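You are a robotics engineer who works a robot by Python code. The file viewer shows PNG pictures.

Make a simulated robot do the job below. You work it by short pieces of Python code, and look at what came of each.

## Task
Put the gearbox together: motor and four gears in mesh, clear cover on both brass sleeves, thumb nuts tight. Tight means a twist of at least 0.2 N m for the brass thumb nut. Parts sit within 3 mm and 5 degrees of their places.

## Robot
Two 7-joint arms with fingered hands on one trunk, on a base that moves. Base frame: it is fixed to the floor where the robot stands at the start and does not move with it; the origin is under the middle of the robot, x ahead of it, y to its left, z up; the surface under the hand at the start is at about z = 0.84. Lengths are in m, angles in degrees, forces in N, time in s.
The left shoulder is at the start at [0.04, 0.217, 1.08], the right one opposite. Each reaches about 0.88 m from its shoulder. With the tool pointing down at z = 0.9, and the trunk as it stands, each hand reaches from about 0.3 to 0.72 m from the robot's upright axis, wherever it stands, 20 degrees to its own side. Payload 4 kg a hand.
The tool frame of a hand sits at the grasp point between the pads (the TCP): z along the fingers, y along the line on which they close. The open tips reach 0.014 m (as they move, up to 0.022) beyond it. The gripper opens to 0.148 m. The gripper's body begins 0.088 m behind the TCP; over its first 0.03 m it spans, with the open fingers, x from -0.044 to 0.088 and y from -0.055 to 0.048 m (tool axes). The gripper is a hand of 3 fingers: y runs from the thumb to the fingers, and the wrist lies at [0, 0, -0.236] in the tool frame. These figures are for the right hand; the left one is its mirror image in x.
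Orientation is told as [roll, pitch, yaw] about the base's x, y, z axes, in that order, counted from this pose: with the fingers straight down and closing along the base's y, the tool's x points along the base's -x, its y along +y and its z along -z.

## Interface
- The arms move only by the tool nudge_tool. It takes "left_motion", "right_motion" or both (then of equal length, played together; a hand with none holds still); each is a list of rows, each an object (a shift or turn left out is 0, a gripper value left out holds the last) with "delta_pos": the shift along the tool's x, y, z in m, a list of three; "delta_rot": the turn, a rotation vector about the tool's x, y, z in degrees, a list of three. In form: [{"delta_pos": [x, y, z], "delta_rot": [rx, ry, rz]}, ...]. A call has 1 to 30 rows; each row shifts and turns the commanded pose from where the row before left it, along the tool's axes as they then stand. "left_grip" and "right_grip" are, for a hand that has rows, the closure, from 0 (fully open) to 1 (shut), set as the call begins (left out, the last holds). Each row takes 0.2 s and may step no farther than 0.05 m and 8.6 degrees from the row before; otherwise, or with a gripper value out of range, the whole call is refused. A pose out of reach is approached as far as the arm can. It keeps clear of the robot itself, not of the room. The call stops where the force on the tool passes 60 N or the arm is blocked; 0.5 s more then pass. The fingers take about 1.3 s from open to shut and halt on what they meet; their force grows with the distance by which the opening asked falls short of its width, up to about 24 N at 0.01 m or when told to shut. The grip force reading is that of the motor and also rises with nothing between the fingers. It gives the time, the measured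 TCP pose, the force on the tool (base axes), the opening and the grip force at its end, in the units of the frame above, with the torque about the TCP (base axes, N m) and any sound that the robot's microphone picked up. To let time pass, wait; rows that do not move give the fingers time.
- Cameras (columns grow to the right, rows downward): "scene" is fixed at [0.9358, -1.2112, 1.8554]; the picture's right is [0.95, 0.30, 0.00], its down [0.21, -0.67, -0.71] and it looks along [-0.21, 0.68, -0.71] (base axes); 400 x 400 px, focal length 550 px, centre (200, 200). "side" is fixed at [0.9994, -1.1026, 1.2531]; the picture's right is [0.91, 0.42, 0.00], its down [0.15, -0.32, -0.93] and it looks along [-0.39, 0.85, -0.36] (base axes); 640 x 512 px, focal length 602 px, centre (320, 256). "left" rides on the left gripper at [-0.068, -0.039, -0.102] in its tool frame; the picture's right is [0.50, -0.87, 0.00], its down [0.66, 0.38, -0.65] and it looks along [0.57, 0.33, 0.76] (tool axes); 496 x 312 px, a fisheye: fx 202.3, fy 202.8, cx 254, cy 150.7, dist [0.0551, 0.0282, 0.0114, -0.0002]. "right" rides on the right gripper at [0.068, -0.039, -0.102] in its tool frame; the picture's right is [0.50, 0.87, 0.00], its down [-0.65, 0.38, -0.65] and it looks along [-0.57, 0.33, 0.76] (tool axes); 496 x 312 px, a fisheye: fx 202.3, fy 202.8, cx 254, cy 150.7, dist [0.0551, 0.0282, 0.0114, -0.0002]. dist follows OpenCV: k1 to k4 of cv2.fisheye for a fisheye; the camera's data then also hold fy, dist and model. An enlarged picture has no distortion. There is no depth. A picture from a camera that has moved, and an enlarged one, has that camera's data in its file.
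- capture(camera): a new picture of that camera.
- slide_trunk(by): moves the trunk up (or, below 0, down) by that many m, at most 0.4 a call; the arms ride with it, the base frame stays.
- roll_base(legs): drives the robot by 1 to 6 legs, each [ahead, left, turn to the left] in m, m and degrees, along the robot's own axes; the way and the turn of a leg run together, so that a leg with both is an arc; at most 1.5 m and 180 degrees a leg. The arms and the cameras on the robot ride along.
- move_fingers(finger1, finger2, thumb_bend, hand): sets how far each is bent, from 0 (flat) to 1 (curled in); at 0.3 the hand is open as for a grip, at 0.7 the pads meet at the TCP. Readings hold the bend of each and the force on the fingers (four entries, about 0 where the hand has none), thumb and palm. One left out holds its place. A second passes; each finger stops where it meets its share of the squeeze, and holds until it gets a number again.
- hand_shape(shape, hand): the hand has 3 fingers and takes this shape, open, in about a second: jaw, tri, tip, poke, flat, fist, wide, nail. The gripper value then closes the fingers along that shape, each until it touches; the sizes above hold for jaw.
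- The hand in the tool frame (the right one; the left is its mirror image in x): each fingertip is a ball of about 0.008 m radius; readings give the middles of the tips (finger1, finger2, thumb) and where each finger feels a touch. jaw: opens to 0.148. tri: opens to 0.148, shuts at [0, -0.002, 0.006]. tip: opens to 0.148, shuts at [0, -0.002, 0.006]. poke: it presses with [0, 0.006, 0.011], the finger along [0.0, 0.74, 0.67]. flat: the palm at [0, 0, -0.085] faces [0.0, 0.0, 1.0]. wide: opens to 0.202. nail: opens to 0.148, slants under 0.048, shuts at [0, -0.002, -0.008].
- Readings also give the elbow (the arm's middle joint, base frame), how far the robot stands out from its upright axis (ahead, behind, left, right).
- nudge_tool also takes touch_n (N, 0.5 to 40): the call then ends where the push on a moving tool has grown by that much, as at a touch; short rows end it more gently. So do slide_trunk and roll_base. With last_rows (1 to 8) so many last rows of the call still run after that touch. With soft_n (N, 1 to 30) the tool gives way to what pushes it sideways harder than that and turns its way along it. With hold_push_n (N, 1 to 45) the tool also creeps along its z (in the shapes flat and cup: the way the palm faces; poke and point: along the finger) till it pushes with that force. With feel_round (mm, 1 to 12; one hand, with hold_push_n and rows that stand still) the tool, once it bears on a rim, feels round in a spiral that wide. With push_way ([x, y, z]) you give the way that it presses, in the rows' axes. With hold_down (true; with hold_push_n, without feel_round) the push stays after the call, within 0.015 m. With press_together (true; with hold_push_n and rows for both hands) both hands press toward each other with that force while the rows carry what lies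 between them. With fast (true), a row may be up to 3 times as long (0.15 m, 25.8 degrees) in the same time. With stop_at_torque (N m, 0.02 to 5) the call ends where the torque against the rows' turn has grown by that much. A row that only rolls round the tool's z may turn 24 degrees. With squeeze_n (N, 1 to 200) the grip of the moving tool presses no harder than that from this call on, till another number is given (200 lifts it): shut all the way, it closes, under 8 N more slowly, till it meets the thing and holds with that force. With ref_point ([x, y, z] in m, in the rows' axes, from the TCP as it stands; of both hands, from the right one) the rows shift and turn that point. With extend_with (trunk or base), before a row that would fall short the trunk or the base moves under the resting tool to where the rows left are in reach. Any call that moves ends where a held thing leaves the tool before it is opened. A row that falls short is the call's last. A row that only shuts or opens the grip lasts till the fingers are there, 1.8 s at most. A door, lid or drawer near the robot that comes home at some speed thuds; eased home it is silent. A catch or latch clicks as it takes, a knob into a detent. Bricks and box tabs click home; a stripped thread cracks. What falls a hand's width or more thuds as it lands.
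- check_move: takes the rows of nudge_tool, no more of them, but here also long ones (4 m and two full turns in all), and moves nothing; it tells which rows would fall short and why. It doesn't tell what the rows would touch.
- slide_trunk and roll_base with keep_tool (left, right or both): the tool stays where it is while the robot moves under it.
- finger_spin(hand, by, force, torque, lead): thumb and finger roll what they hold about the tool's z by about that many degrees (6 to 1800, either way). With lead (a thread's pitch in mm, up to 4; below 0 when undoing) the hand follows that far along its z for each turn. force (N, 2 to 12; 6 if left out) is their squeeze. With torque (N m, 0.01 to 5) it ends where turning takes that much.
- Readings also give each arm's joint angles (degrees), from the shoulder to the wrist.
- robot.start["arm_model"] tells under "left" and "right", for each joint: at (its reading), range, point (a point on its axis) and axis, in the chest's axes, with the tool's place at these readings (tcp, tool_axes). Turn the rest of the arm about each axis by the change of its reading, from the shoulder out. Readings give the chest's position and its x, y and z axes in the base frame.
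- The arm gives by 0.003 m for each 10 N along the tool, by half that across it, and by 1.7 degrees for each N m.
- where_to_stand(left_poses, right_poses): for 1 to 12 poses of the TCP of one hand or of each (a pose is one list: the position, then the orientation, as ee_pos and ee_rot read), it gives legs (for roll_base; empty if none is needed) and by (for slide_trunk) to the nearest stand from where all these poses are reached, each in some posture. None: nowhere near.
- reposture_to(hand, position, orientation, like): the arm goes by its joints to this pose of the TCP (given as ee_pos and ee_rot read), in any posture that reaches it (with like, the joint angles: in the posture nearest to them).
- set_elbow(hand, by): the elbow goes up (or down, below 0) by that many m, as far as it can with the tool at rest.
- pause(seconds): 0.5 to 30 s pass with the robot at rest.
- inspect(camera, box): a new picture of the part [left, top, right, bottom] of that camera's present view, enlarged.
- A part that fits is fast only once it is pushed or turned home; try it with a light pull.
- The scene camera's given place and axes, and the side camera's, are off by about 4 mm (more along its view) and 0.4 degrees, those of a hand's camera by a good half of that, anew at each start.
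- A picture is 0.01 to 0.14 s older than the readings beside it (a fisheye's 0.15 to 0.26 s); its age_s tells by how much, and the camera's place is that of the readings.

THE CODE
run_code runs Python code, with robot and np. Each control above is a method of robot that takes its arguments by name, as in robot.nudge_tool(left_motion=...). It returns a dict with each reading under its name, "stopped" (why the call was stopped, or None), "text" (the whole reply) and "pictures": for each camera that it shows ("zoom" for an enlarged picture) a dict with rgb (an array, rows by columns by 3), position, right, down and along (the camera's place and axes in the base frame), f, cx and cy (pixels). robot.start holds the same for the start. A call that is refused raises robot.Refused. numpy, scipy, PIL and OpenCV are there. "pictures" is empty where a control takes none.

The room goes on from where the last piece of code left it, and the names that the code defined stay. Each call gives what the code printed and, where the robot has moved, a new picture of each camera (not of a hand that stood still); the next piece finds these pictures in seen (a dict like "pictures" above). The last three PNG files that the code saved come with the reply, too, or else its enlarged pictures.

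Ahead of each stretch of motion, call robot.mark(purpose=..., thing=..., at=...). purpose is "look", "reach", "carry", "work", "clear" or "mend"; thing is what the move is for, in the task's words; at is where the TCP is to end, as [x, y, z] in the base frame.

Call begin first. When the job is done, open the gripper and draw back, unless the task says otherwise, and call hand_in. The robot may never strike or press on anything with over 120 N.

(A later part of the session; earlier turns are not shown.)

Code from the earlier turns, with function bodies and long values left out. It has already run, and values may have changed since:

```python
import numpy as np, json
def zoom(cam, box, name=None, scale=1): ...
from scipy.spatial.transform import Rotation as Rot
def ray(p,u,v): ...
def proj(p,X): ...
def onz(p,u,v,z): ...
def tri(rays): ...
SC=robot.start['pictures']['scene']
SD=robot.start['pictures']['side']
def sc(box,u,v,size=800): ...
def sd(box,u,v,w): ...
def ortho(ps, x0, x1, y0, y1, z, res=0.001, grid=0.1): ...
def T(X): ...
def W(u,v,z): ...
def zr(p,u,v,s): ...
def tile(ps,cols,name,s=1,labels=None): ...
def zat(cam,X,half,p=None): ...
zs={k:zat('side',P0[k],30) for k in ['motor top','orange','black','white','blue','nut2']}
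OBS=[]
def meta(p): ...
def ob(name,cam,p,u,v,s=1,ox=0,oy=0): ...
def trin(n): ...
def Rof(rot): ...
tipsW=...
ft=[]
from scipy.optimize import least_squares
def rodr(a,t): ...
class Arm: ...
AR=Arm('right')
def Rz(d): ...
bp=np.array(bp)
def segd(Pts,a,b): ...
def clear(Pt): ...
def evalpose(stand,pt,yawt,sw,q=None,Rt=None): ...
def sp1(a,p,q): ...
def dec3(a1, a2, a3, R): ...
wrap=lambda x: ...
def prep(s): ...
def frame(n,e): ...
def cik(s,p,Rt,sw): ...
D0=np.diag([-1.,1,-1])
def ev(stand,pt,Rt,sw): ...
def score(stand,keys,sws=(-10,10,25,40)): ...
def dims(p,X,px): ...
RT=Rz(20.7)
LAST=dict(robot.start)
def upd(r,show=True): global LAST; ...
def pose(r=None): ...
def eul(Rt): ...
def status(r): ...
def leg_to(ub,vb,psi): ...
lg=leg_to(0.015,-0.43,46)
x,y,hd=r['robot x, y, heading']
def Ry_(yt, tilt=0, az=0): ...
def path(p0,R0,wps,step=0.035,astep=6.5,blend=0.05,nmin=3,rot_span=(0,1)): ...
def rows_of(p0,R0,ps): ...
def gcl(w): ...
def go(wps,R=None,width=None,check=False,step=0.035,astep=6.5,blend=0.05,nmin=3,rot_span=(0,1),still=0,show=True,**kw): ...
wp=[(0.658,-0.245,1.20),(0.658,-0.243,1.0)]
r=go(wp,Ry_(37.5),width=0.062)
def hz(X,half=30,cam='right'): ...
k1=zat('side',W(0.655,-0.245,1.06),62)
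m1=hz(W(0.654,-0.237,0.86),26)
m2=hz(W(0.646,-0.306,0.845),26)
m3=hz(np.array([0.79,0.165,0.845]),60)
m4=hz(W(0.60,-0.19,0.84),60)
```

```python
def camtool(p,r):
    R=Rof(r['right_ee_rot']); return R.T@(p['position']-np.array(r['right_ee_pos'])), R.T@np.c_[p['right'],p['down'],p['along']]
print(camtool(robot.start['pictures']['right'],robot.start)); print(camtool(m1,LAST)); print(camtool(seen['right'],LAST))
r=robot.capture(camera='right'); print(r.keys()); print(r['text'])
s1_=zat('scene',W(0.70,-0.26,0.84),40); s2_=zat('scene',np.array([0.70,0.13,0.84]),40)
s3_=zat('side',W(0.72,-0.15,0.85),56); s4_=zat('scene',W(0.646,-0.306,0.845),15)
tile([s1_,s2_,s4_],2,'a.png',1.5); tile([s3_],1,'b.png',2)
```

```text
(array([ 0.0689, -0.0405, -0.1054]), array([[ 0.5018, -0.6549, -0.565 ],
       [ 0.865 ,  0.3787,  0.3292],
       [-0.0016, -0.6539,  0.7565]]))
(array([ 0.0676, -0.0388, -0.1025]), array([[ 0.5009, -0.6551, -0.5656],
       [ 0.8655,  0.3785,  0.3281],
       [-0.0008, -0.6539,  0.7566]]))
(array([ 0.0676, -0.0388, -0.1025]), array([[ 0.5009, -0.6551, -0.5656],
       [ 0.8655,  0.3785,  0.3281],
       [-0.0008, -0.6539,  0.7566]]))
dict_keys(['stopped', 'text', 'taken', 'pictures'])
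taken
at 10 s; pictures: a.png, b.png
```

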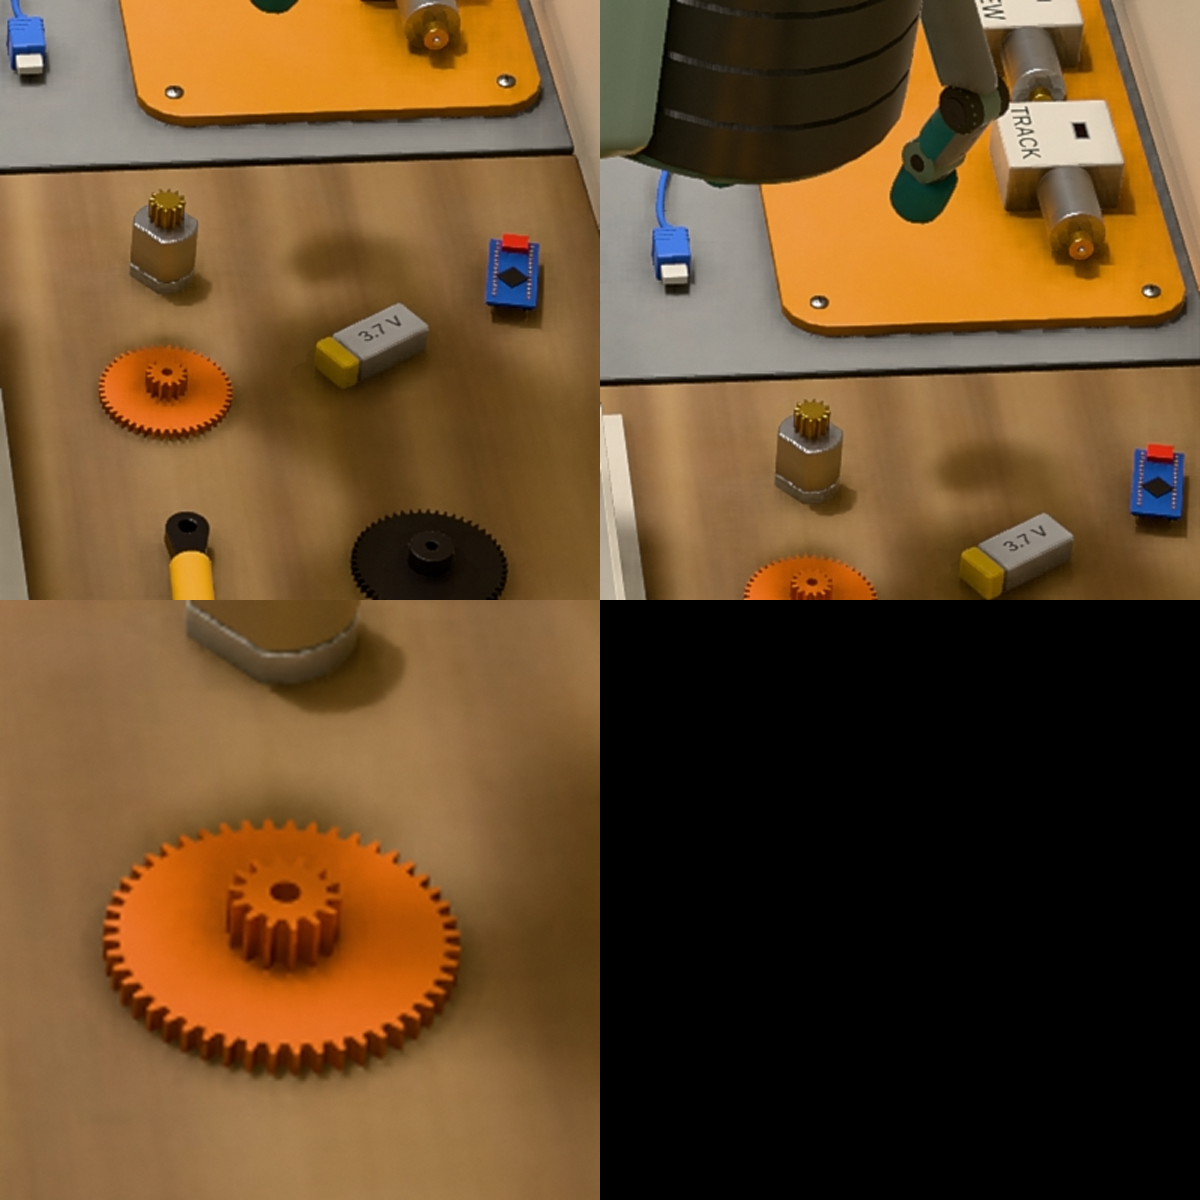

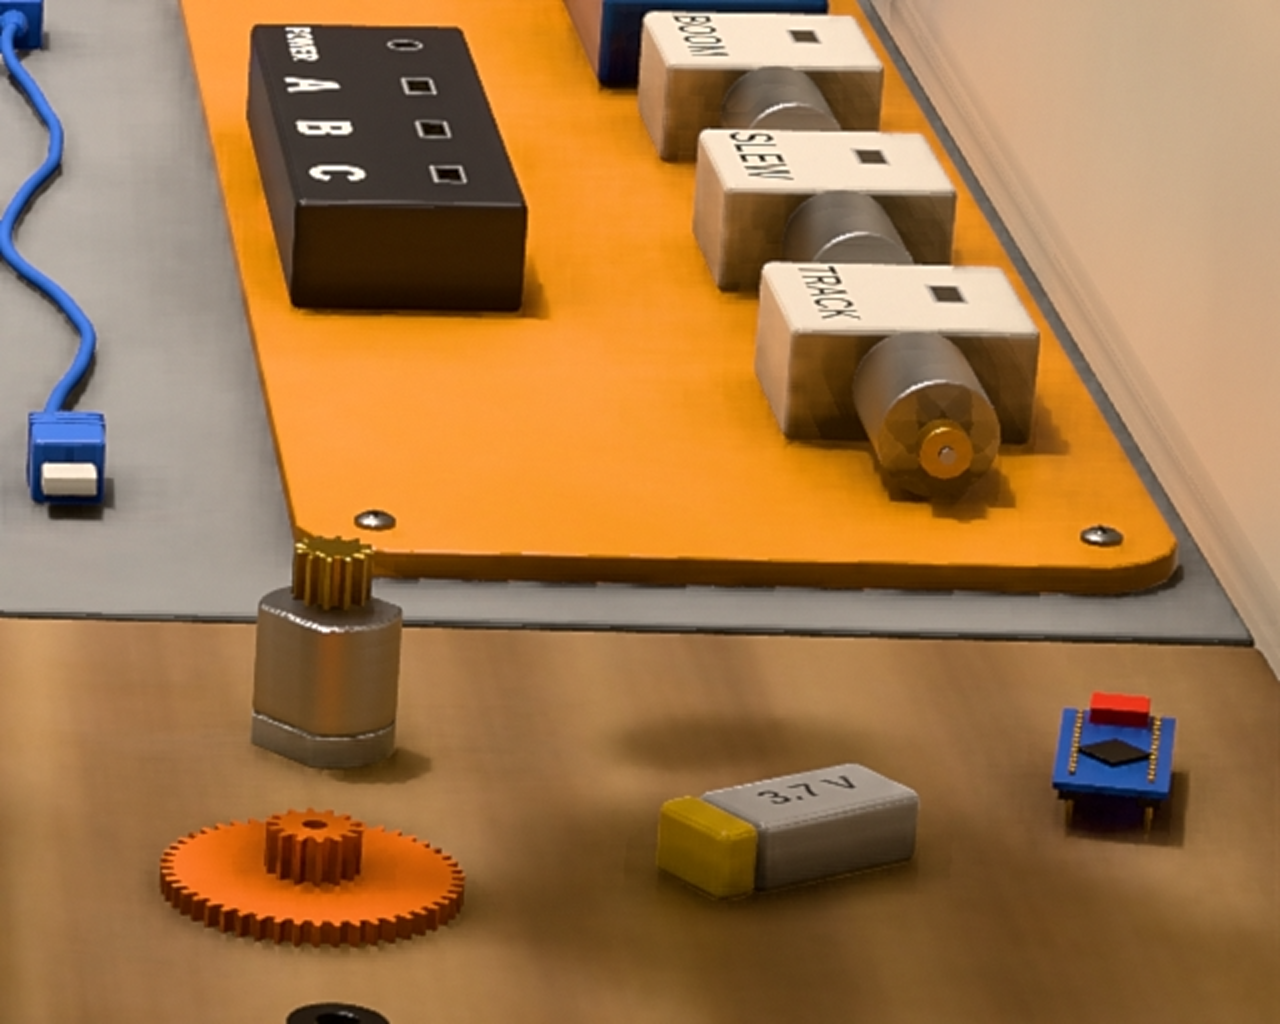

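```python
ob('motor','right',m1,250,292,1.2); ob('orange','right',m2,838,132,1.2,595,0)
ob('scrR','right',m3,275,868,1.2,0,595); ob('sock','right',m3,405,1024,1.2,0,595); ob('shtip','right',m3,351,891,1.2,0,595); ob('scrL','right',m4,698,1127,1.2,595,595)
ob('scrL','scene',s1_,174,92,1.5); ob('scrR','scene',s1_,506,81,1.5); ob('shtip','scene',s1_,435,39,1.5); ob('sock','scene',s2_,1080,130,1.5,600,0); ob('orange','scene',s4_,285,891,1.5,0,600); ob('black','scene',s1_,431,546,1.5)
ob('scrL','side',s3_,375,518,2); ob('scrR','side',s3_,1101,534,2); ob('sock','side',s3_,947,294,2); ob('shtip','side',s3_,946,454,2); ob('orange','side',s3_,314,825,2); ob('black','side',zs['black'],334,763-512)
KNOWN=[]
offs={('scene','right',1):(-27,-13),('scene','right',2):(-32,-8),('scene','left',0):(-15,-6),('scene','left',1):(-30,-5),('scene','left',2):(-27,-4),
('side','right',1):(-4,-4),('side','right',2):(-16,-8),('side','left',0):(7,4),('side','left',1):(-4,5),('side','left',2):(-1,9)}
for cam,h,i,p,im in ft:
    if (cam,h,i) in offs:
        uv=proj(p,tipsW[h][i])+offs[(cam,h,i)]; KNOWN.append((tipsW[h][i],cam,meta(p),uv[0],uv[1],0.002))
CAL={'scene':np.zeros(6),'side':np.zeros(6),'right':np.zeros(6)}
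NOMC=np.array([0.068,-0.039,-0.102]); USE_TCP=False
def cor(cam,p,c=None,extra=None):
    c=CAL[cam] if c is None else c
    Rc=np.c_[p['right'],p['down'],p['along']]; u_,_,vt=np.linalg.svd(Rc); Rc=u_@vt
    pos=p['position']
    if cam=='right' and USE_TCP and 'tcp' in p: pos=p['tcp']+p['Rtool']@NOMC
    R2=Rc@Rot.from_rotvec(c[3:]).as_matrix(); q=dict(p); q['position']=pos+Rc@c[:3]
    if extra is not None: q['position']=q['position']+extra[:3]; R2=Rot.from_rotvec(extra[3:]).as_matrix()@R2
    q['right'],q['down'],q['along']=R2.T
    return q
PTS={}
def ba(verbose=True,sp=0.001,sr=0.07):
    cnt={}
    for o in OBS: cnt.setdefault(o[0],set()).add(tuple(np.round(o[2]['position'],3)))
    names=[n for n in cnt if len(cnt[n])>1]; obs=[o for o in OBS if o[0] in names]
    poses=list(dict.fromkeys(tuple(np.round(o[2]['position'],4)) for o in obs if o[1]=='right'))
    X0=np.array([tri([ray(cor(c,p),u,v) for m,c,p,u,v in obs if m==n])[0] for n in names])
    cams=['scene','side','right']; nP=len(poses)
    pre=[]
    for m,c,p,u,v in obs:
        q=cor(c,p,np.zeros(6)); Rc=np.c_[q['right'],q['down'],q['along']]; o,d=ray(q,u,v)
        pre.append((names.index(m),cams.index(c),poses.index(tuple(np.round(p['position'],4))) if c=='right' else nP,o,Rc,Rc.T@d,{'scene':0.0003,'side':0.0002,'right':0.00015}[c]))
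    for k,(X,c,p,u,v,sg) in enumerate(KNOWN):
        q=cor(c,p,np.zeros(6)); Rc=np.c_[q['right'],q['down'],q['along']]; o,d=ray(q,u,v)
        pre.append((len(names)+k,cams.index(c),nP,o,Rc,Rc.T@d,sg))
    ip,ic,ie,O,RC,Dc,SG=[np.array(x) for x in zip(*pre)]; XK=np.array([k[0] for k in KNOWN])
    pri=np.r_[np.tile(np.r_[.003,.003,.006,[np.radians(.3)]*3],2),[.002]*3,[np.radians(.2)]*3,np.tile(np.r_[[sp]*3,[np.radians(sr)]*3],nP)]
    def res(x):
        C=x[:18].reshape(3,6); E=np.r_[x[18:18+6*nP].reshape(-1,6),np.zeros((1,6))]; X=np.r_[x[18+6*nP:].reshape(-1,3),XK]
        o=O+np.einsum('nij,nj->ni',RC,C[ic,:3])+E[ie,:3]
        d=Rot.from_rotvec(E[ie,3:]).apply(np.einsum('nij,nj->ni',RC,Rot.from_rotvec(C[ic,3:]).apply(Dc)))
        return np.r_[(np.cross(X[ip]-o,d)/SG[:,None]).ravel(),x[:18+6*nP]/pri]
    s=least_squares(res,np.r_[np.concatenate([CAL[c] for c in cams]),np.zeros(6*nP),X0.ravel()],x_scale=0.001,loss='soft_l1',f_scale=2.5)
    for i,c in enumerate(cams): CAL[c]=s.x[6*i:6*i+6]
    global PEX
    PEX={k:s.x[18+6*i:24+6*i] for i,k in enumerate(poses)}
    for n,X in zip(names,s.x[18+6*nP:].reshape(-1,3)): PTS[n]=T(X)
    e=np.linalg.norm(res(s.x)[:3*len(pre)].reshape(-1,3),axis=1)*SG*1000
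    if verbose:
        print('cost',round(s.cost,1))
        for c in cams: print(c,np.round(CAL[c][:3]*1000,2),np.round(np.degrees(CAL[c][3:]),3))
        for k,v in PEX.items(): print(' pose',np.round(T(k),3),np.round(T(v[:3])*1000,2),np.round(np.degrees(v[3:]),2))
        for n in names: print('%-8s'%n,PTS[n],' '.join('%s:%.2f'%(o[1][:2],x) for o,x in zip(obs,e) if o[0]==n))
        print('known',np.round(e[len(obs):],1))
ba()
def hit(cam,p,u,v,z,s=1,ox=0,oy=0):
    q=cor(cam,p,extra=PEX.get(tuple(np.round(p['position'],4))) if cam=='right' else None)
    return T(onz(q,(u-ox)/s,(v-oy)/s,z))
zb=PTS['motor'][2]-0.010
c_=[hit('right',m1,u,v,zb,1.2) for u,v in [(234,148),(351,212),(270,364),(157,306)]]
print(np.array(c_),np.mean(c_,0)); 
for a_,b_ in ((0,1),(3,2),(0,3),(1,2)):
    d=c_[b_]-c_[a_]; print(np.degrees(np.arctan2(d[1],d[0])),np.linalg.norm(d))
```

```text
cost 11.9
scene [ 0.83  0.64 -0.8 ] [-0.049  0.148  0.162]
side [2.26 0.68 2.99] [ 0.07  -0.078 -0.034]
right [ 1.77 -0.02 -0.81] [-0.104 -0.082 -0.07 ]
 pose [ 0.626 -0.318  1.104] [-0.44  0.04  0.15] [ 0.01 -0.01 -0.  ]
studF    [ 0.5432 -0.6845  0.9208] sc:0.08 si:0.04
s1       [ 0.5431 -0.7313  0.9096] sc:0.04 si:0.02
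s2       [ 0.5429 -0.7583  0.9095] sc:0.01 si:0.01
s3       [ 0.5429 -0.7895  0.9097] sc:0.05 si:0.02
s4       [ 0.5429 -0.8229  0.9093] sc:0.03 si:0.01
studN    [ 0.5428 -0.8627  0.9211] sc:0.07 si:0.03
pFL      [ 0.5303 -0.6961  0.8616] sc:0.05 si:0.02
pFR      [ 0.5562 -0.6969  0.8621] sc:0.18 si:0.08
pNL      [ 0.5303 -0.7171  0.8617] sc:0.03 si:0.01
pNR      [ 0.5562 -0.7172  0.8617] sc:0.00 si:0.00
motor    [ 0.6546 -0.2454  0.8759] sc:0.32 si:0.22 ri:0.15
boardB   [ 0.5848 -0.6217  0.8417] sc:0.03 si:0.01
orange   [ 0.6472 -0.3166  0.8514] ri:0.05 sc:0.36 si:0.10
scrR     [ 0.8063 -0.1407  0.847 ] ri:0.06 sc:0.53 si:0.12
sock     [ 0.7883 -0.0625  0.8705] ri:0.08 sc:0.29 si:0.13
shtip    [ 0.7787 -0.1271  0.8578] ri:0.11 sc:0.45 si:0.16
scrL     [ 0.6717 -0.1407  0.8471] ri:0.09 sc:0.21 si:0.15
black    [ 0.7299 -0.415   0.851 ] sc:0.06 si:0.02
known [1.3 1.5 2.9 0.8 0.7 0.8 1.4 1.4 0.8 1.3]
[[ 0.6518 -0.2573  0.8659]
 [ 0.6422 -0.2461  0.8659]
 [ 0.6571 -0.2337  0.8659]
 [ 0.6667 -0.2449  0.8659]] [ 0.6544 -0.2455  0.8659]
130.39949991911203 0.014759534337295672
130.45103174777594 0.014761496782769033
39.75339109844722 0.019455221197159984
39.75871530206332 0.019441923573481686
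at 10 s; pictures: none, as the robot has not moved
```

```python
bp=bp+np.array([0.002,-0.008,0.004])
r=upd(robot.set_elbow(hand='right',by=0.10))
MOT=np.array([0.6545,-0.2455]); az=np.radians(130.4); dirm=np.array([np.cos(az),np.sin(az)])
tg=MOT+0.003*dirm
if AR.swivel(AR.fk(np.array(r['right_joint angles']))[2])>20:
    r=go([(tg[0],tg[1],0.925)],Ry_(40.4),width=0.05,step=0.025)
    print(camtool(r['pictures']['right'],r)[0])
```

```text
t 12.0 stopped None | p [ 0.6556 -0.2455  1.0017] rpy [ 0.1  0.1 37.5] w 0.0617 grip 0.0
  F [ 0.2 -0.7 -0.1] M [0. 0. 0.] q [ 108.4   41.9 -130.1   80.3  -92.4   77.9  107.9] sw 30 elbow [ 0.567 -0.494  1.343] clr [0.119 0.165] chest z 1.2711
  tips [[0.0337, 0.0186, 0.0064], [-0.0336, 0.0194, 0.006], [-0.0003, -0.0383, 0.0063]] ff [0.0, 0.0, 0.1, 0.1, 0.0, 0.0] bend [0.53, 0.53, 0.53]
t 13.8 stopped None | p [ 0.654  -0.2437  0.9238] rpy [-0.3  0.1 40.3] w 0.0495 grip 0.1
  F [1.1 0.3 0.3] M [-0.   -0.03  0.01] q [  97.3   40.9 -126.    77.2  -96.5   72.   109. ] sw 30 elbow [ 0.571 -0.48   1.292] clr [0.065 0.163] chest z 1.271
  tips [[0.0284, 0.0162, 0.006], [-0.0292, 0.0157, 0.0059], [0.0002, -0.0331, 0.0055]] ff [0.1, 0.0, 0.0, 0.0, 0.0, 0.0] bend [0.57, 0.57, 0.56]
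  extra {"right joints allow a turn about the tool's z of": [60.0, -280.0]}
  err mm [ 1.42 -0.48 -1.2 ] deg [-0.29 -0.12 -0.1 ]
Traceback (most recent call last):
  File "code21", line 8, in <module>
    print(camtool(r['pictures']['right'],r)[0])
                  ~~~~~~~~~~~~~^^^^^^^^^
KeyError: 'right'
at 14 s; pictures: scene, right, side
```

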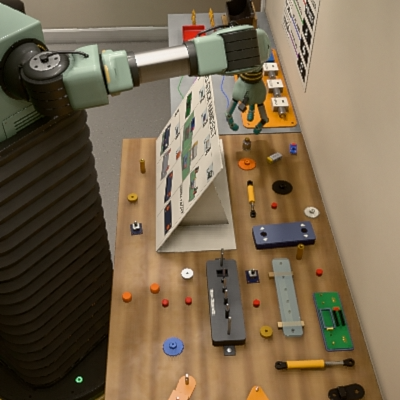

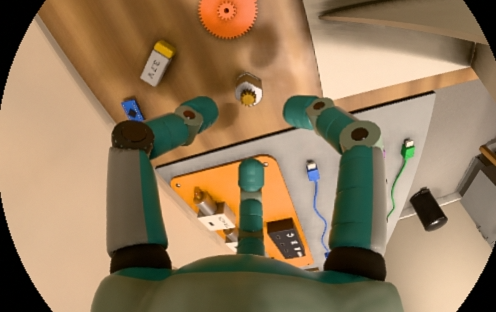

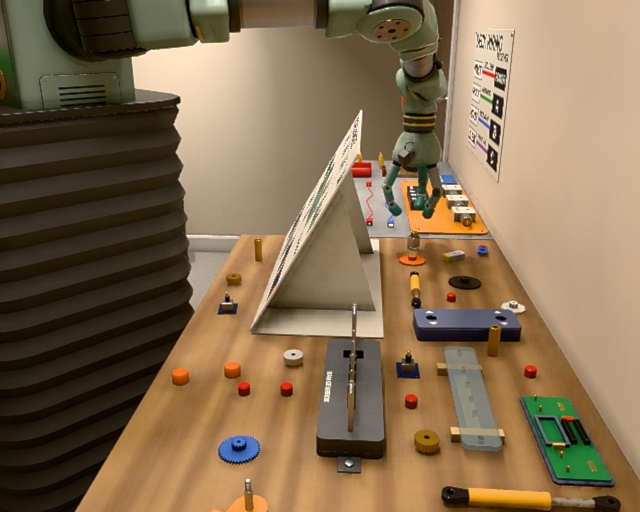

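```python
def WP(n): return W(*PTS[n])
print(camtool(seen['right'],LAST)[0])
n1=hz(WP('motor')-[0,0,0.01],26); n2=hz(WP('orange'),26); n3=hz(WP('scrR'),26); n4=hz(WP('sock'),26)
tile([n1,n2,n3,n4],2,'b.png',1.2)
k3=zat('side',W(0.654,-0.245,0.93),45); k4=zat('scene',W(0.654,-0.245,0.92),30); k5=hz(W(0.654,-0.2437,0.92),90)
tile([k3,k4,k5],2,'a.png',1.2)
```

```text
[ 0.0677 -0.0368 -0.1026]
at 14 s; pictures: b.png, a.png
```

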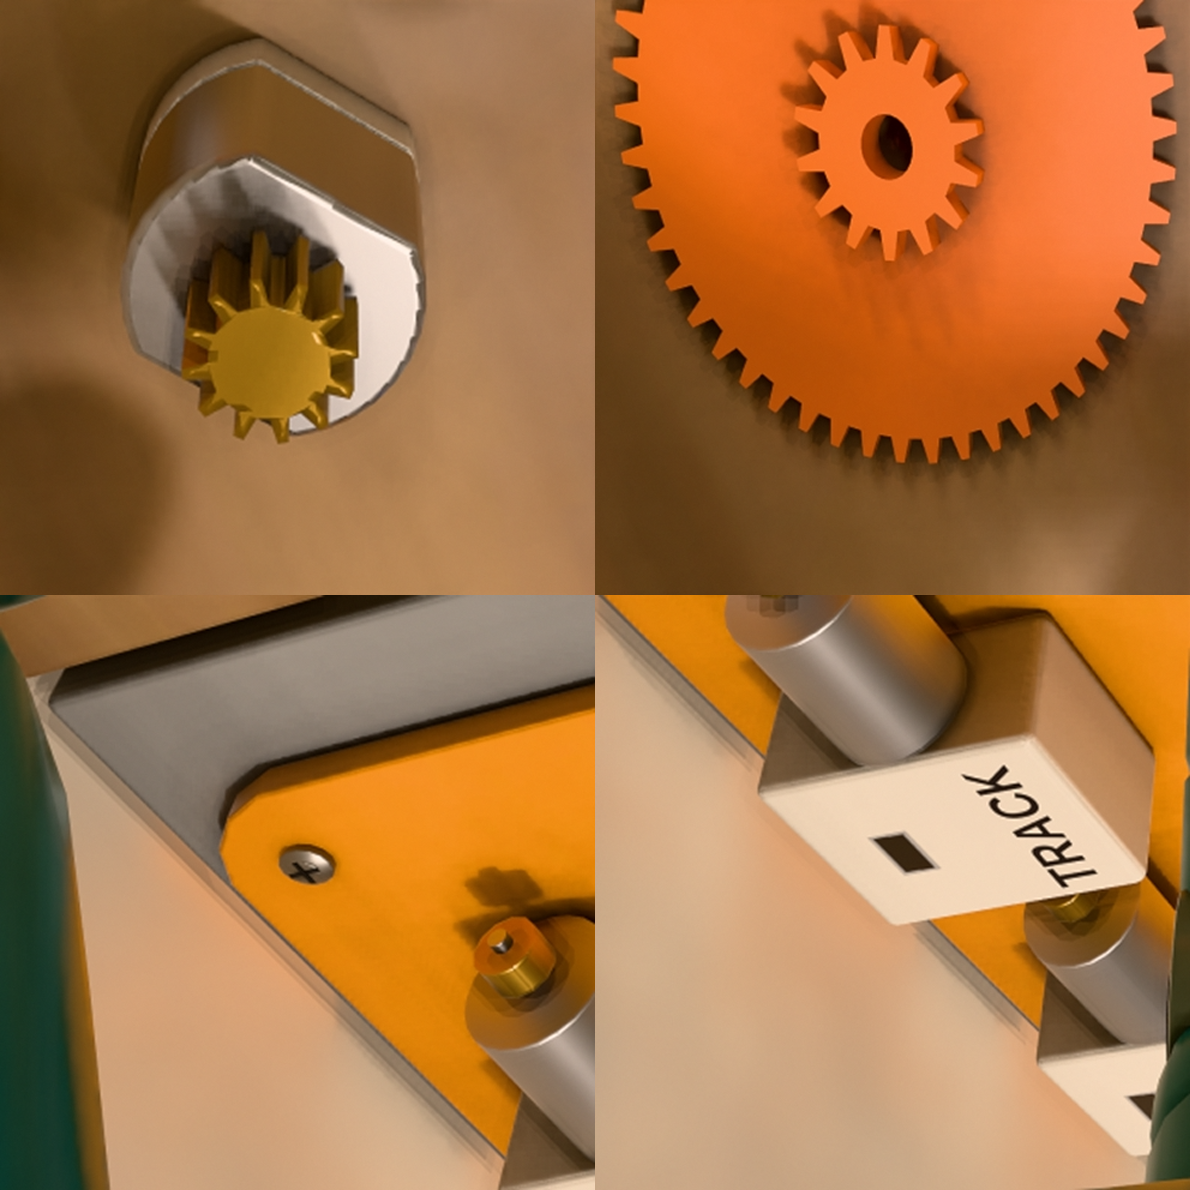

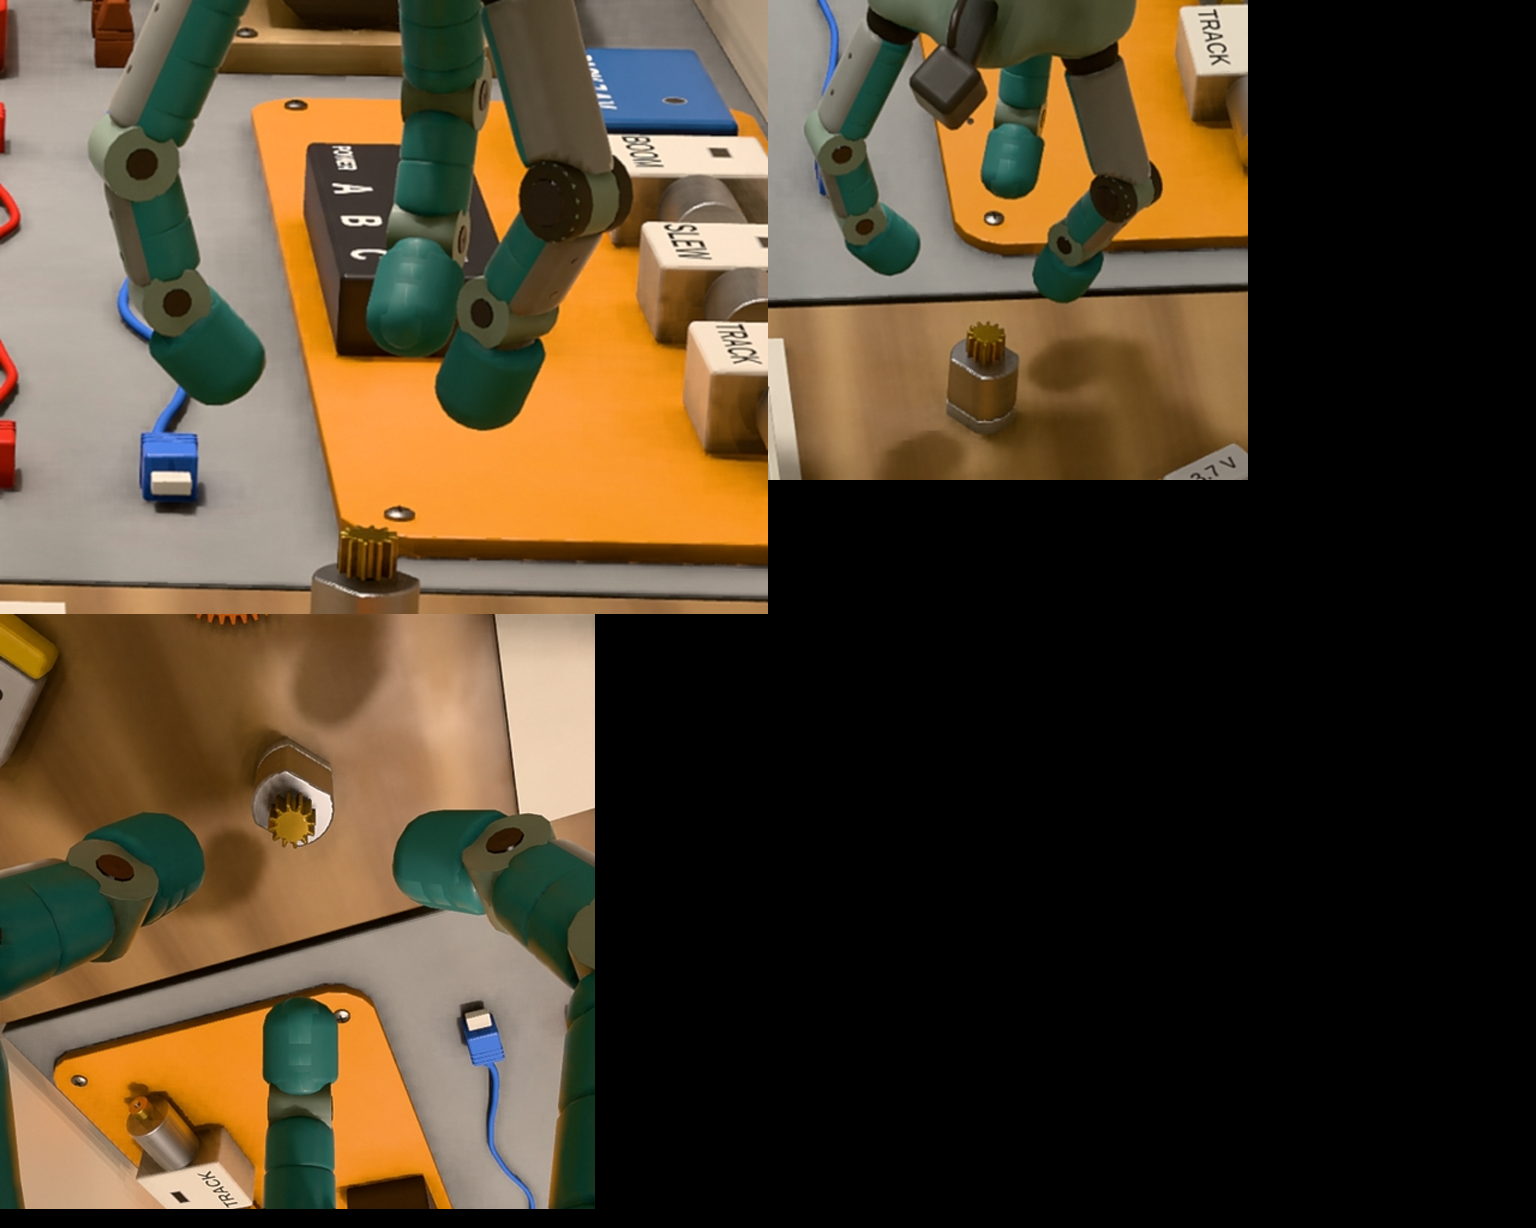

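```python
ob('motor','right',n1,267,361,1.2); ob('orange','right',n2,887,146,1.2,595,0); ob('scrR','right',n3,305,866,1.2,0,595); ob('shtip','right',n3,498,938,1.2,0,595); ob('sock','right',n4,904,853,1.2,595,595)
ob('capF1','side',k3,177,302,1.2); ob('capF1','scene',k4,863.5,227.5,1.2,768,0); ob('capF1','right',k5,504,838.5,1.2,0,614)
ob('capT','side',k3,482,313,1.2); ob('capT','scene',k4,1064,244.5,1.2,768,0); ob('capT','right',k5,116,867,1.2,0,614)
ob('scrL','right',k5,343,1015,1.2,0,614)
for USE_TCP in (True,False):
    print('USE_TCP',USE_TCP); ba(False); 
    print({c:(np.round(CAL[c][:3]*1000,2),np.round(np.degrees(CAL[c][3:]),3)) for c in CAL})
    for k,v in PEX.items(): print(' pose',np.round(T(k),3),np.round(T(v[:3])*1000,2),np.round(np.degrees(v[3:]),2))
    print(PTS['motor'],PTS['studF'])
ba()
p,R=pose(); print([R.T@(PTS[n]-p) for n in ('capF1','capT')])
```

```text
USE_TCP True
{'scene': (array([ 1.81, -0.08, -1.69]), array([-0.087,  0.116,  0.195])), 'side': (array([2.54, 1.45, 1.92]), array([ 0.092, -0.088, -0.078])), 'right': (array([ 2.92,  0.66, -1.2 ]), array([-0.142, -0.242, -0.032]))}
 pose [ 0.626 -0.318  1.104] [ 0.17 -0.57 -0.72] [-0.   -0.05  0.  ]
 pose [ 0.626 -0.315  1.027] [-0.9   0.74  1.12] [ 0.02  0.03 -0.02]
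[ 0.6547 -0.2461  0.876 ] [ 0.5435 -0.6842  0.9201]
USE_TCP False
{'scene': (array([ 1.74, -0.13, -1.29]), array([-0.08 ,  0.115,  0.194])), 'side': (array([2.56, 1.45, 2.29]), array([ 0.095, -0.091, -0.075])), 'right': (array([ 2.3 , -0.01, -1.07]), array([-0.149, -0.222, -0.021]))}
 pose [ 0.626 -0.318  1.104] [-0.36  0.04 -0.75] [ 0.   -0.03  0.01]
 pose [ 0.626 -0.315  1.027] [-0.19 -0.01  0.98] [ 0.01  0.01 -0.02]
[ 0.6547 -0.2456  0.8759] [ 0.5434 -0.6838  0.92  ]
cost 38.7
scene [ 1.74 -0.13 -1.29] [-0.08   0.115  0.194]
side [2.56 1.45 2.29] [ 0.095 -0.091 -0.075]
right [ 2.3  -0.01 -1.07] [-0.149 -0.222 -0.021]
 pose [ 0.626 -0.318  1.104] [-0.36  0.04 -0.75] [ 0.   -0.03  0.01]
 pose [ 0.626 -0.315  1.027] [-0.19 -0.01  0.98] [ 0.01  0.01 -0.02]
studF    [ 0.5434 -0.6838  0.92  ] sc:0.12 si:0.05
s1       [ 0.5433 -0.7305  0.9087] sc:0.06 si:0.03
s2       [ 0.5432 -0.7575  0.9085] sc:0.00 si:0.00
s3       [ 0.5432 -0.7888  0.9087] sc:0.04 si:0.02
s4       [ 0.5431 -0.8222  0.9082] sc:0.02 si:0.01
studN    [ 0.5431 -0.8619  0.9199] sc:0.06 si:0.02
pFL      [ 0.5305 -0.6953  0.8606] sc:0.05 si:0.02
pFR      [ 0.5565 -0.6962  0.8611] sc:0.16 si:0.07
pNL      [ 0.5305 -0.7164  0.8607] sc:0.04 si:0.02
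pNR      [ 0.5565 -0.7165  0.8607] sc:0.03 si:0.02
motor    [ 0.6547 -0.2456  0.8759] sc:0.31 si:0.20 ri:0.10 ri:0.05
boardB   [ 0.585  -0.6211  0.8409] sc:0.08 si:0.04
orange   [ 0.6473 -0.3164  0.8512] ri:0.26 sc:0.40 si:0.14 ri:0.19
scrR     [ 0.8062 -0.1416  0.8475] ri:0.16 sc:0.62 si:0.07 ri:0.21
sock     [ 0.7881 -0.0635  0.8709] ri:0.27 sc:0.21 si:0.11 ri:0.25
shtip    [ 0.7787 -0.1285  0.8584] ri:0.40 sc:0.63 si:0.07 ri:0.56
scrL     [ 0.6716 -0.1413  0.8472] ri:0.24 sc:0.21 si:0.28 ri:0.52
black    [ 0.7301 -0.415   0.8509] sc:0.11 si:0.05
capF1    [ 0.6077 -0.2567  0.9334] si:0.13 sc:0.35 ri:0.11
capT     [ 0.6737 -0.277   0.9382] si:0.14 sc:0.11 ri:0.06
known [1.4 1.5 3.1 0.6 0.6 0.5 1.3 1.2 1.  1.3]
[array([ 0.0437,  0.02  , -0.0096]), array([ 0.0065, -0.0382, -0.0142])]
at 14 s; pictures: none, as the robot has not moved
```

```python
p,R=pose()
def TW(x): p,R=pose(); return W(*(p+R@np.array(x)))
def zc(cam,X,half):
    return zat(cam,X,half,cor(cam,{'scene':SC,'side':SD}[cam]))
f2a=hz(TW([-0.036,0.021,-0.008]),24); f2b=zc('side',TW([-0.04,0.025,-0.025]),20); f2c=zc('scene',TW([-0.04,0.025,-0.015]),14)
f1a=hz(TW([0.036,0.021,-0.004]),36); fta=hz(TW([0,-0.038,-0.004]),36); f1b=zc('side',TW([0.042,0.025,-0.022]),26)
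tile([f2a,f2b,f2c,f1a,f1b,fta],3,'a.png',1)
for q in (f2a,f2b,f2c,f1a,f1b,fta): print(q['f'])
```

```text
1850.3
9632.1
7849.9
1219.7
7409.3
1221.4
at 14 s; pictures: a.png
```

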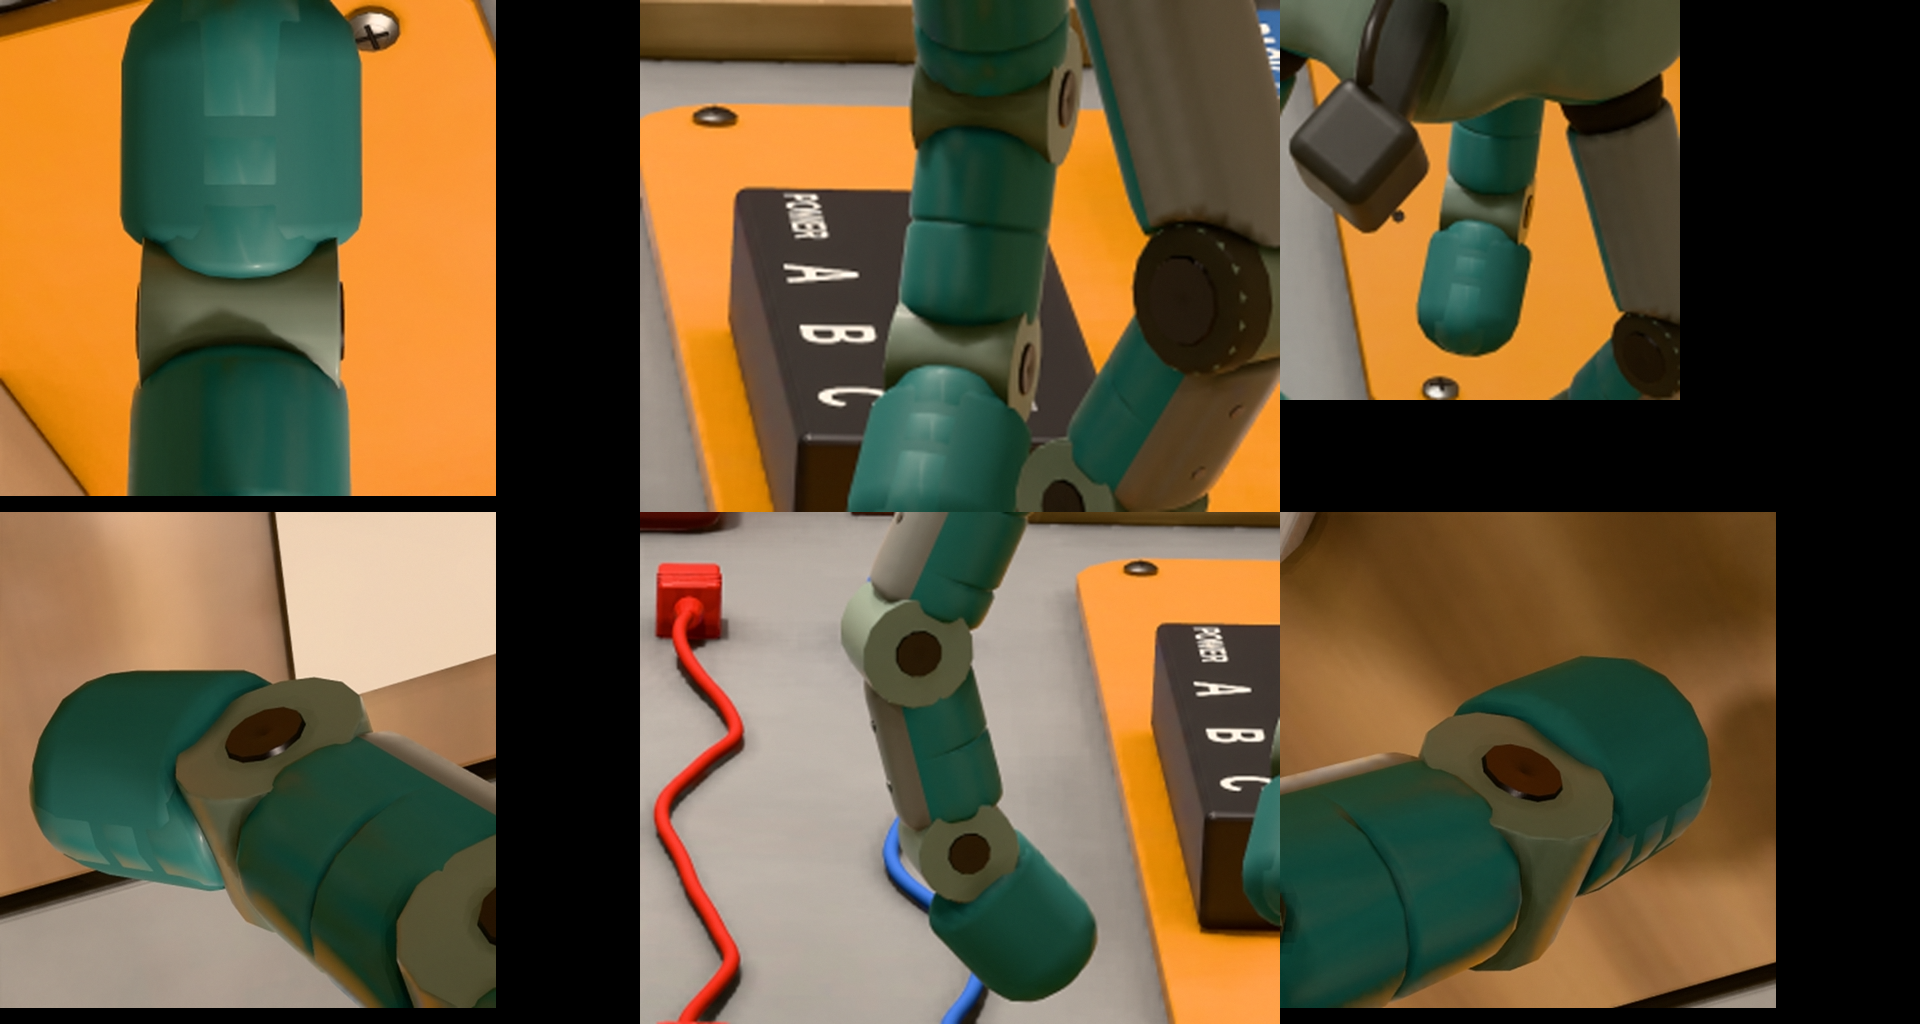

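```python
OBS[:]=[o for o in OBS if not (o[0] in('capF1','capT') and o[1]=='right')]
ob('capF2','right',f2a,136.5,322); ob('capF2','side',f2b,1029,368,1,640,0); ob('capF2','scene',f2c,1530,211,1,1280,0)
ob('capF1','right',f1a,264.5,731,1,0,512); ob('capT','right',fta,1523,769,1,1280,512)
ob('scrL','right',f2a,375,33)
ba(False)
def hcam(q): return cor('right',q,extra=PEX.get(tuple(np.round(q['position'],4))))
def campose(q,fit=True):
    # hand pose (table frame) implied by the camera's place
    Rn=np.array([[0.5009,-0.6551,-0.5656],[0.8655,0.3785,0.3281],[-0.0008,-0.6539,0.7566]]); u_,_,vt=np.linalg.svd(Rn); Rn=u_@vt
    q=cor('right',q,np.zeros(6),extra=PEX.get(tuple(np.round(q['position'],4))) if fit else None)
    R=np.c_[q['right'],q['down'],q['along']]@Rn.T
    return RT.T@(q['position']-R@NOMC), RT.T@R
pc,Rc=campose(f2a); print(pc,pose()[0])
cp={n:Rc.T@(PTS[n]-pc) for n in ('capF1','capF2','capT')}; print(cp)
q=hcam(f2a); o,d=ray(q,344,321); dist=np.linalg.norm(WP('capF2')-o); c2=Rc.T@(T(o+d*dist)-pc); print(c2,np.linalg.norm(c2-cp['capF2']))
hw=np.linalg.norm(c2-cp['capF2'])/2
j2=(c2+cp['capF2'])/2; j1=cp['capF1']-hw*np.array([0.5,-0.866,0]); jt=cp['capT']-hw*np.array([1,0,0]); print(j1,j2,jt)
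e1,e2=np.array([.866,.5]),np.array([-.866,.5])
A_=np.array([[0.5,-0.866],[0.5,0.866],[1,0]]); b_=np.array([A_[0]@j1[:2],A_[1]@j2[:2],jt[0]])
c0=np.linalg.lstsq(A_,b_,rcond=None)[0]; print('centre',c0,A_@c0-b_,'radial',(j1[:2]-c0)@e1,(j2[:2]-c0)@e2,-(jt[1]-c0[1]))
print(PTS['motor'],CAL['right'])
```

```text
[ 0.6527 -0.2418  0.9252] [ 0.654  -0.2437  0.9238]
{'capF1': array([ 0.0443,  0.0175, -0.0083]), 'capF2': array([-0.0468,  0.0173, -0.0086]), 'capT': array([ 0.0071, -0.0405, -0.0125])}
[-0.0383  0.0324 -0.0084] 0.017313244016548133
[ 0.04    0.025  -0.0083] [-0.0426  0.0249 -0.0085] [-0.0016 -0.0405 -0.0125]
centre [-0.0015  0.0011] [-0.0001 -0.0001  0.0001] radial 0.04791637152809205 0.047419735224894295 0.041579103085713394
[ 0.6544 -0.2457  0.8757] [ 0.0027 -0.0003 -0.0008 -0.0025 -0.0048 -0.0018]
at 14 s; pictures: none, as the robot has not moved
```

```python
q=hcam(f2a); Rcam=RT.T@np.c_[q['right'],q['down'],q['along']]
T_CH=Rcam.T@(pc+Rc@np.r_[c0,0]-T(q['position'])); R_CH=Rcam.T@Rc
def hand_from(q):
    q=hcam(q); Rcam=RT.T@np.c_[q['right'],q['down'],q['along']]
    return T(q['position'])+Rcam@T_CH, Rcam@R_CH
print(hand_from(f2a)[0])
def mv(d,R=None,**kw):
    return go([pose()[0]+np.array(d)],R,**kw)
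def still(n=1,show=True,**kw): return upd(robot.nudge_tool(right_motion=[{'delta_pos':[0,0,0]}]*n,**kw),show)
ph=hand_from(f2a)[0]; tg=np.r_[PTS['motor'][:2]+0.003*dirm,0.8675]
r=mv(tg-ph,step=0.02)
r=still(1,right_grip=1.0,squeeze_n=12)
print(r['text'])
```

```text
[ 0.6532 -0.24    0.9252]
t 15.4 stopped None | p [ 0.6529 -0.2453  0.8653] rpy [-0.2  0.1 40.3] w 0.0495 grip 0.0
  F [ 0.6 -0.1  0.4] M [0.03 0.02 0.02] q [  89.7   39.3 -124.8   72.6  -97.    66.5  109.8] sw 31 elbow [ 0.571 -0.473  1.255] clr [0.037 0.164] chest z 1.271
  tips [[0.0284, 0.0162, 0.006], [-0.0292, 0.0157, 0.0059], [0.0002, -0.0331, 0.0055]] ff [0.0, 0.1, 0.0, 0.0, 0.1, 0.0] bend [0.57, 0.57, 0.56]
  extra {"right joints allow a turn about the tool's z of": [60.0, -280.0]}
  err mm [-0.35  1.84 -0.79] deg [ 0.08  0.06 -0.  ]
t 17.8 stopped None | p [ 0.653  -0.2452  0.8652] rpy [-0.2  0.1 40.3] w 0.0 grip 11.8
  F [-0.3 -0.5 -0.1] M [ 0.02  0.   -0.01] q [  89.7   39.3 -124.8   72.6  -96.9   66.5  109.8] sw 31 elbow [ 0.571 -0.473  1.255] clr [0.037 0.164] chest z 1.271
  tips [[0.0048, 0.0043, 0.0073], [-0.006, 0.003, 0.0068], [-0.0002, -0.0054, 0.0066]] ff [0.0, 0.0, 0.0, 0.1, 0.0, 0.1] bend [0.7, 0.7, 0.7]
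  extra {'left_mean force': [-0.04, 0.12, -0.07], 'right_mean force': [0.02, -0.03, -0.02], "right joints allow a turn about the tool's z of": [60.0, -280.0]}
clock: 17.8
left_ee_pos: [0.1817, 0.0533, 1.2638]
left_ee_rot: [0.2, 0.1, 68.8]
left_contact_force: [0.4, 0.0, 1.2]
left_mean force: [-0.04, 0.12, -0.07]
left_moment: [-0.03, -0.01, -0.02]
left_width: 0.1479
left_finger_force: 0.0
left_shape: jaw
left_bend: [0.3, 0.3, 0.3]
left_finger forces: [0.0, 0.0, 0.0, 0.0, 0.1, 0.1]
left_fingertips: [[-0.0703, 0.0405, 0.0063], [0.0709, 0.041, 0.0059], [0.0005, -0.0817, 0.0059]]
left_joint angles: [120.2, 36.3, -88.0, 104.7, -106.8, 128.2, -63.7]
left_elbow: [-0.0924, 0.0337, 1.4311]
right_ee_pos: [0.6975, 0.0014, 0.8652]
right_ee_rot: [-0.2, 0.1, 61.0]
right_contact_force: [-0.1, -0.6, -0.1]
right_mean force: [0.02, -0.03, -0.02]
right_moment: [0.02, 0.01, -0.01]
right_width: 0.0
right_finger_force: 11.8
right_shape: jaw
right_bend: [0.7, 0.7, 0.7]
right_finger forces: [0.0, 0.0, 0.0, 0.1, 0.0, 0.1]
right_fingertips: [[0.0048, 0.0043, 0.0073], [-0.006, 0.003, 0.0068], [-0.0002, -0.0054, 0.0066]]
right_joint angles: [89.7, 39.3, -124.8, 72.6, -96.9, 66.5, 109.8]
right_elbow: [0.7013, -0.2402, 1.2548]
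right joints allow a turn about the tool's z of: [60.0, -280.0]
trunk travel left (down, up): [-0.44, 0.065]
robot x, y, heading: [0.1795, -0.4003, 68.8]
stands out: [0.614, 0.276, 0.471, 0.508]
chest position: [0.1818, -0.3938, 1.271]
chest axes: [[0.3616, 0.9323, -0.0047], [-0.9323, 0.3617, 0.0005], [0.0022, 0.0042, 1.0]]
at 18 s; pictures: scene, right, side
```

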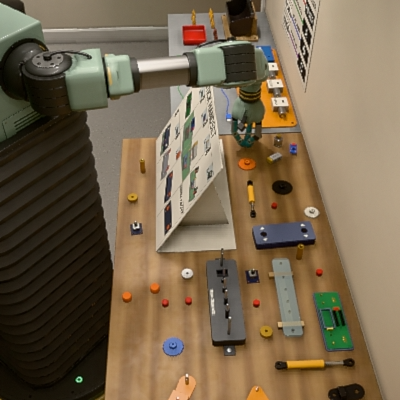

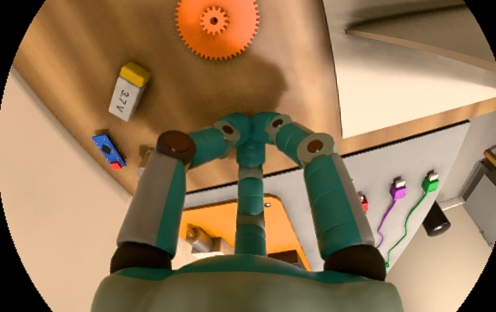

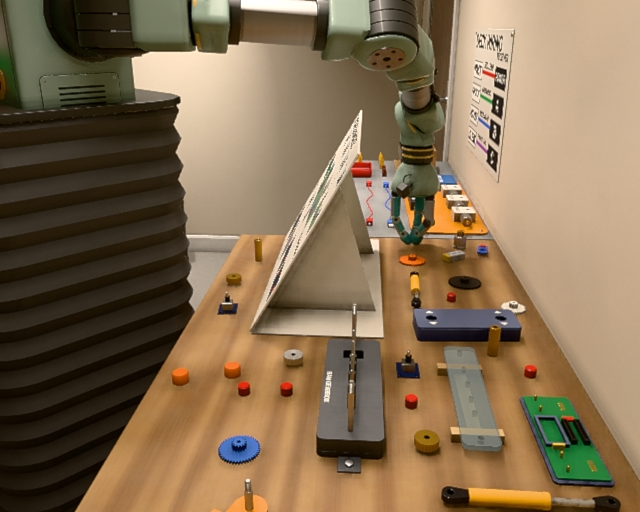

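```python
u1=zc('side',W(0.745,-0.25,0.855),45); u2=zc('scene',W(0.745,-0.25,0.855),28); u3=hz(W(0.745,-0.235,0.855),45); u4=zc('side',W(0.654,-0.245,0.875),36); u5=hz(TW([0,0,0]),50)
tile([u1,u2,u3,u4,u5],3,'a.png',1)
```

```text
at 18 s; pictures: a.png
```

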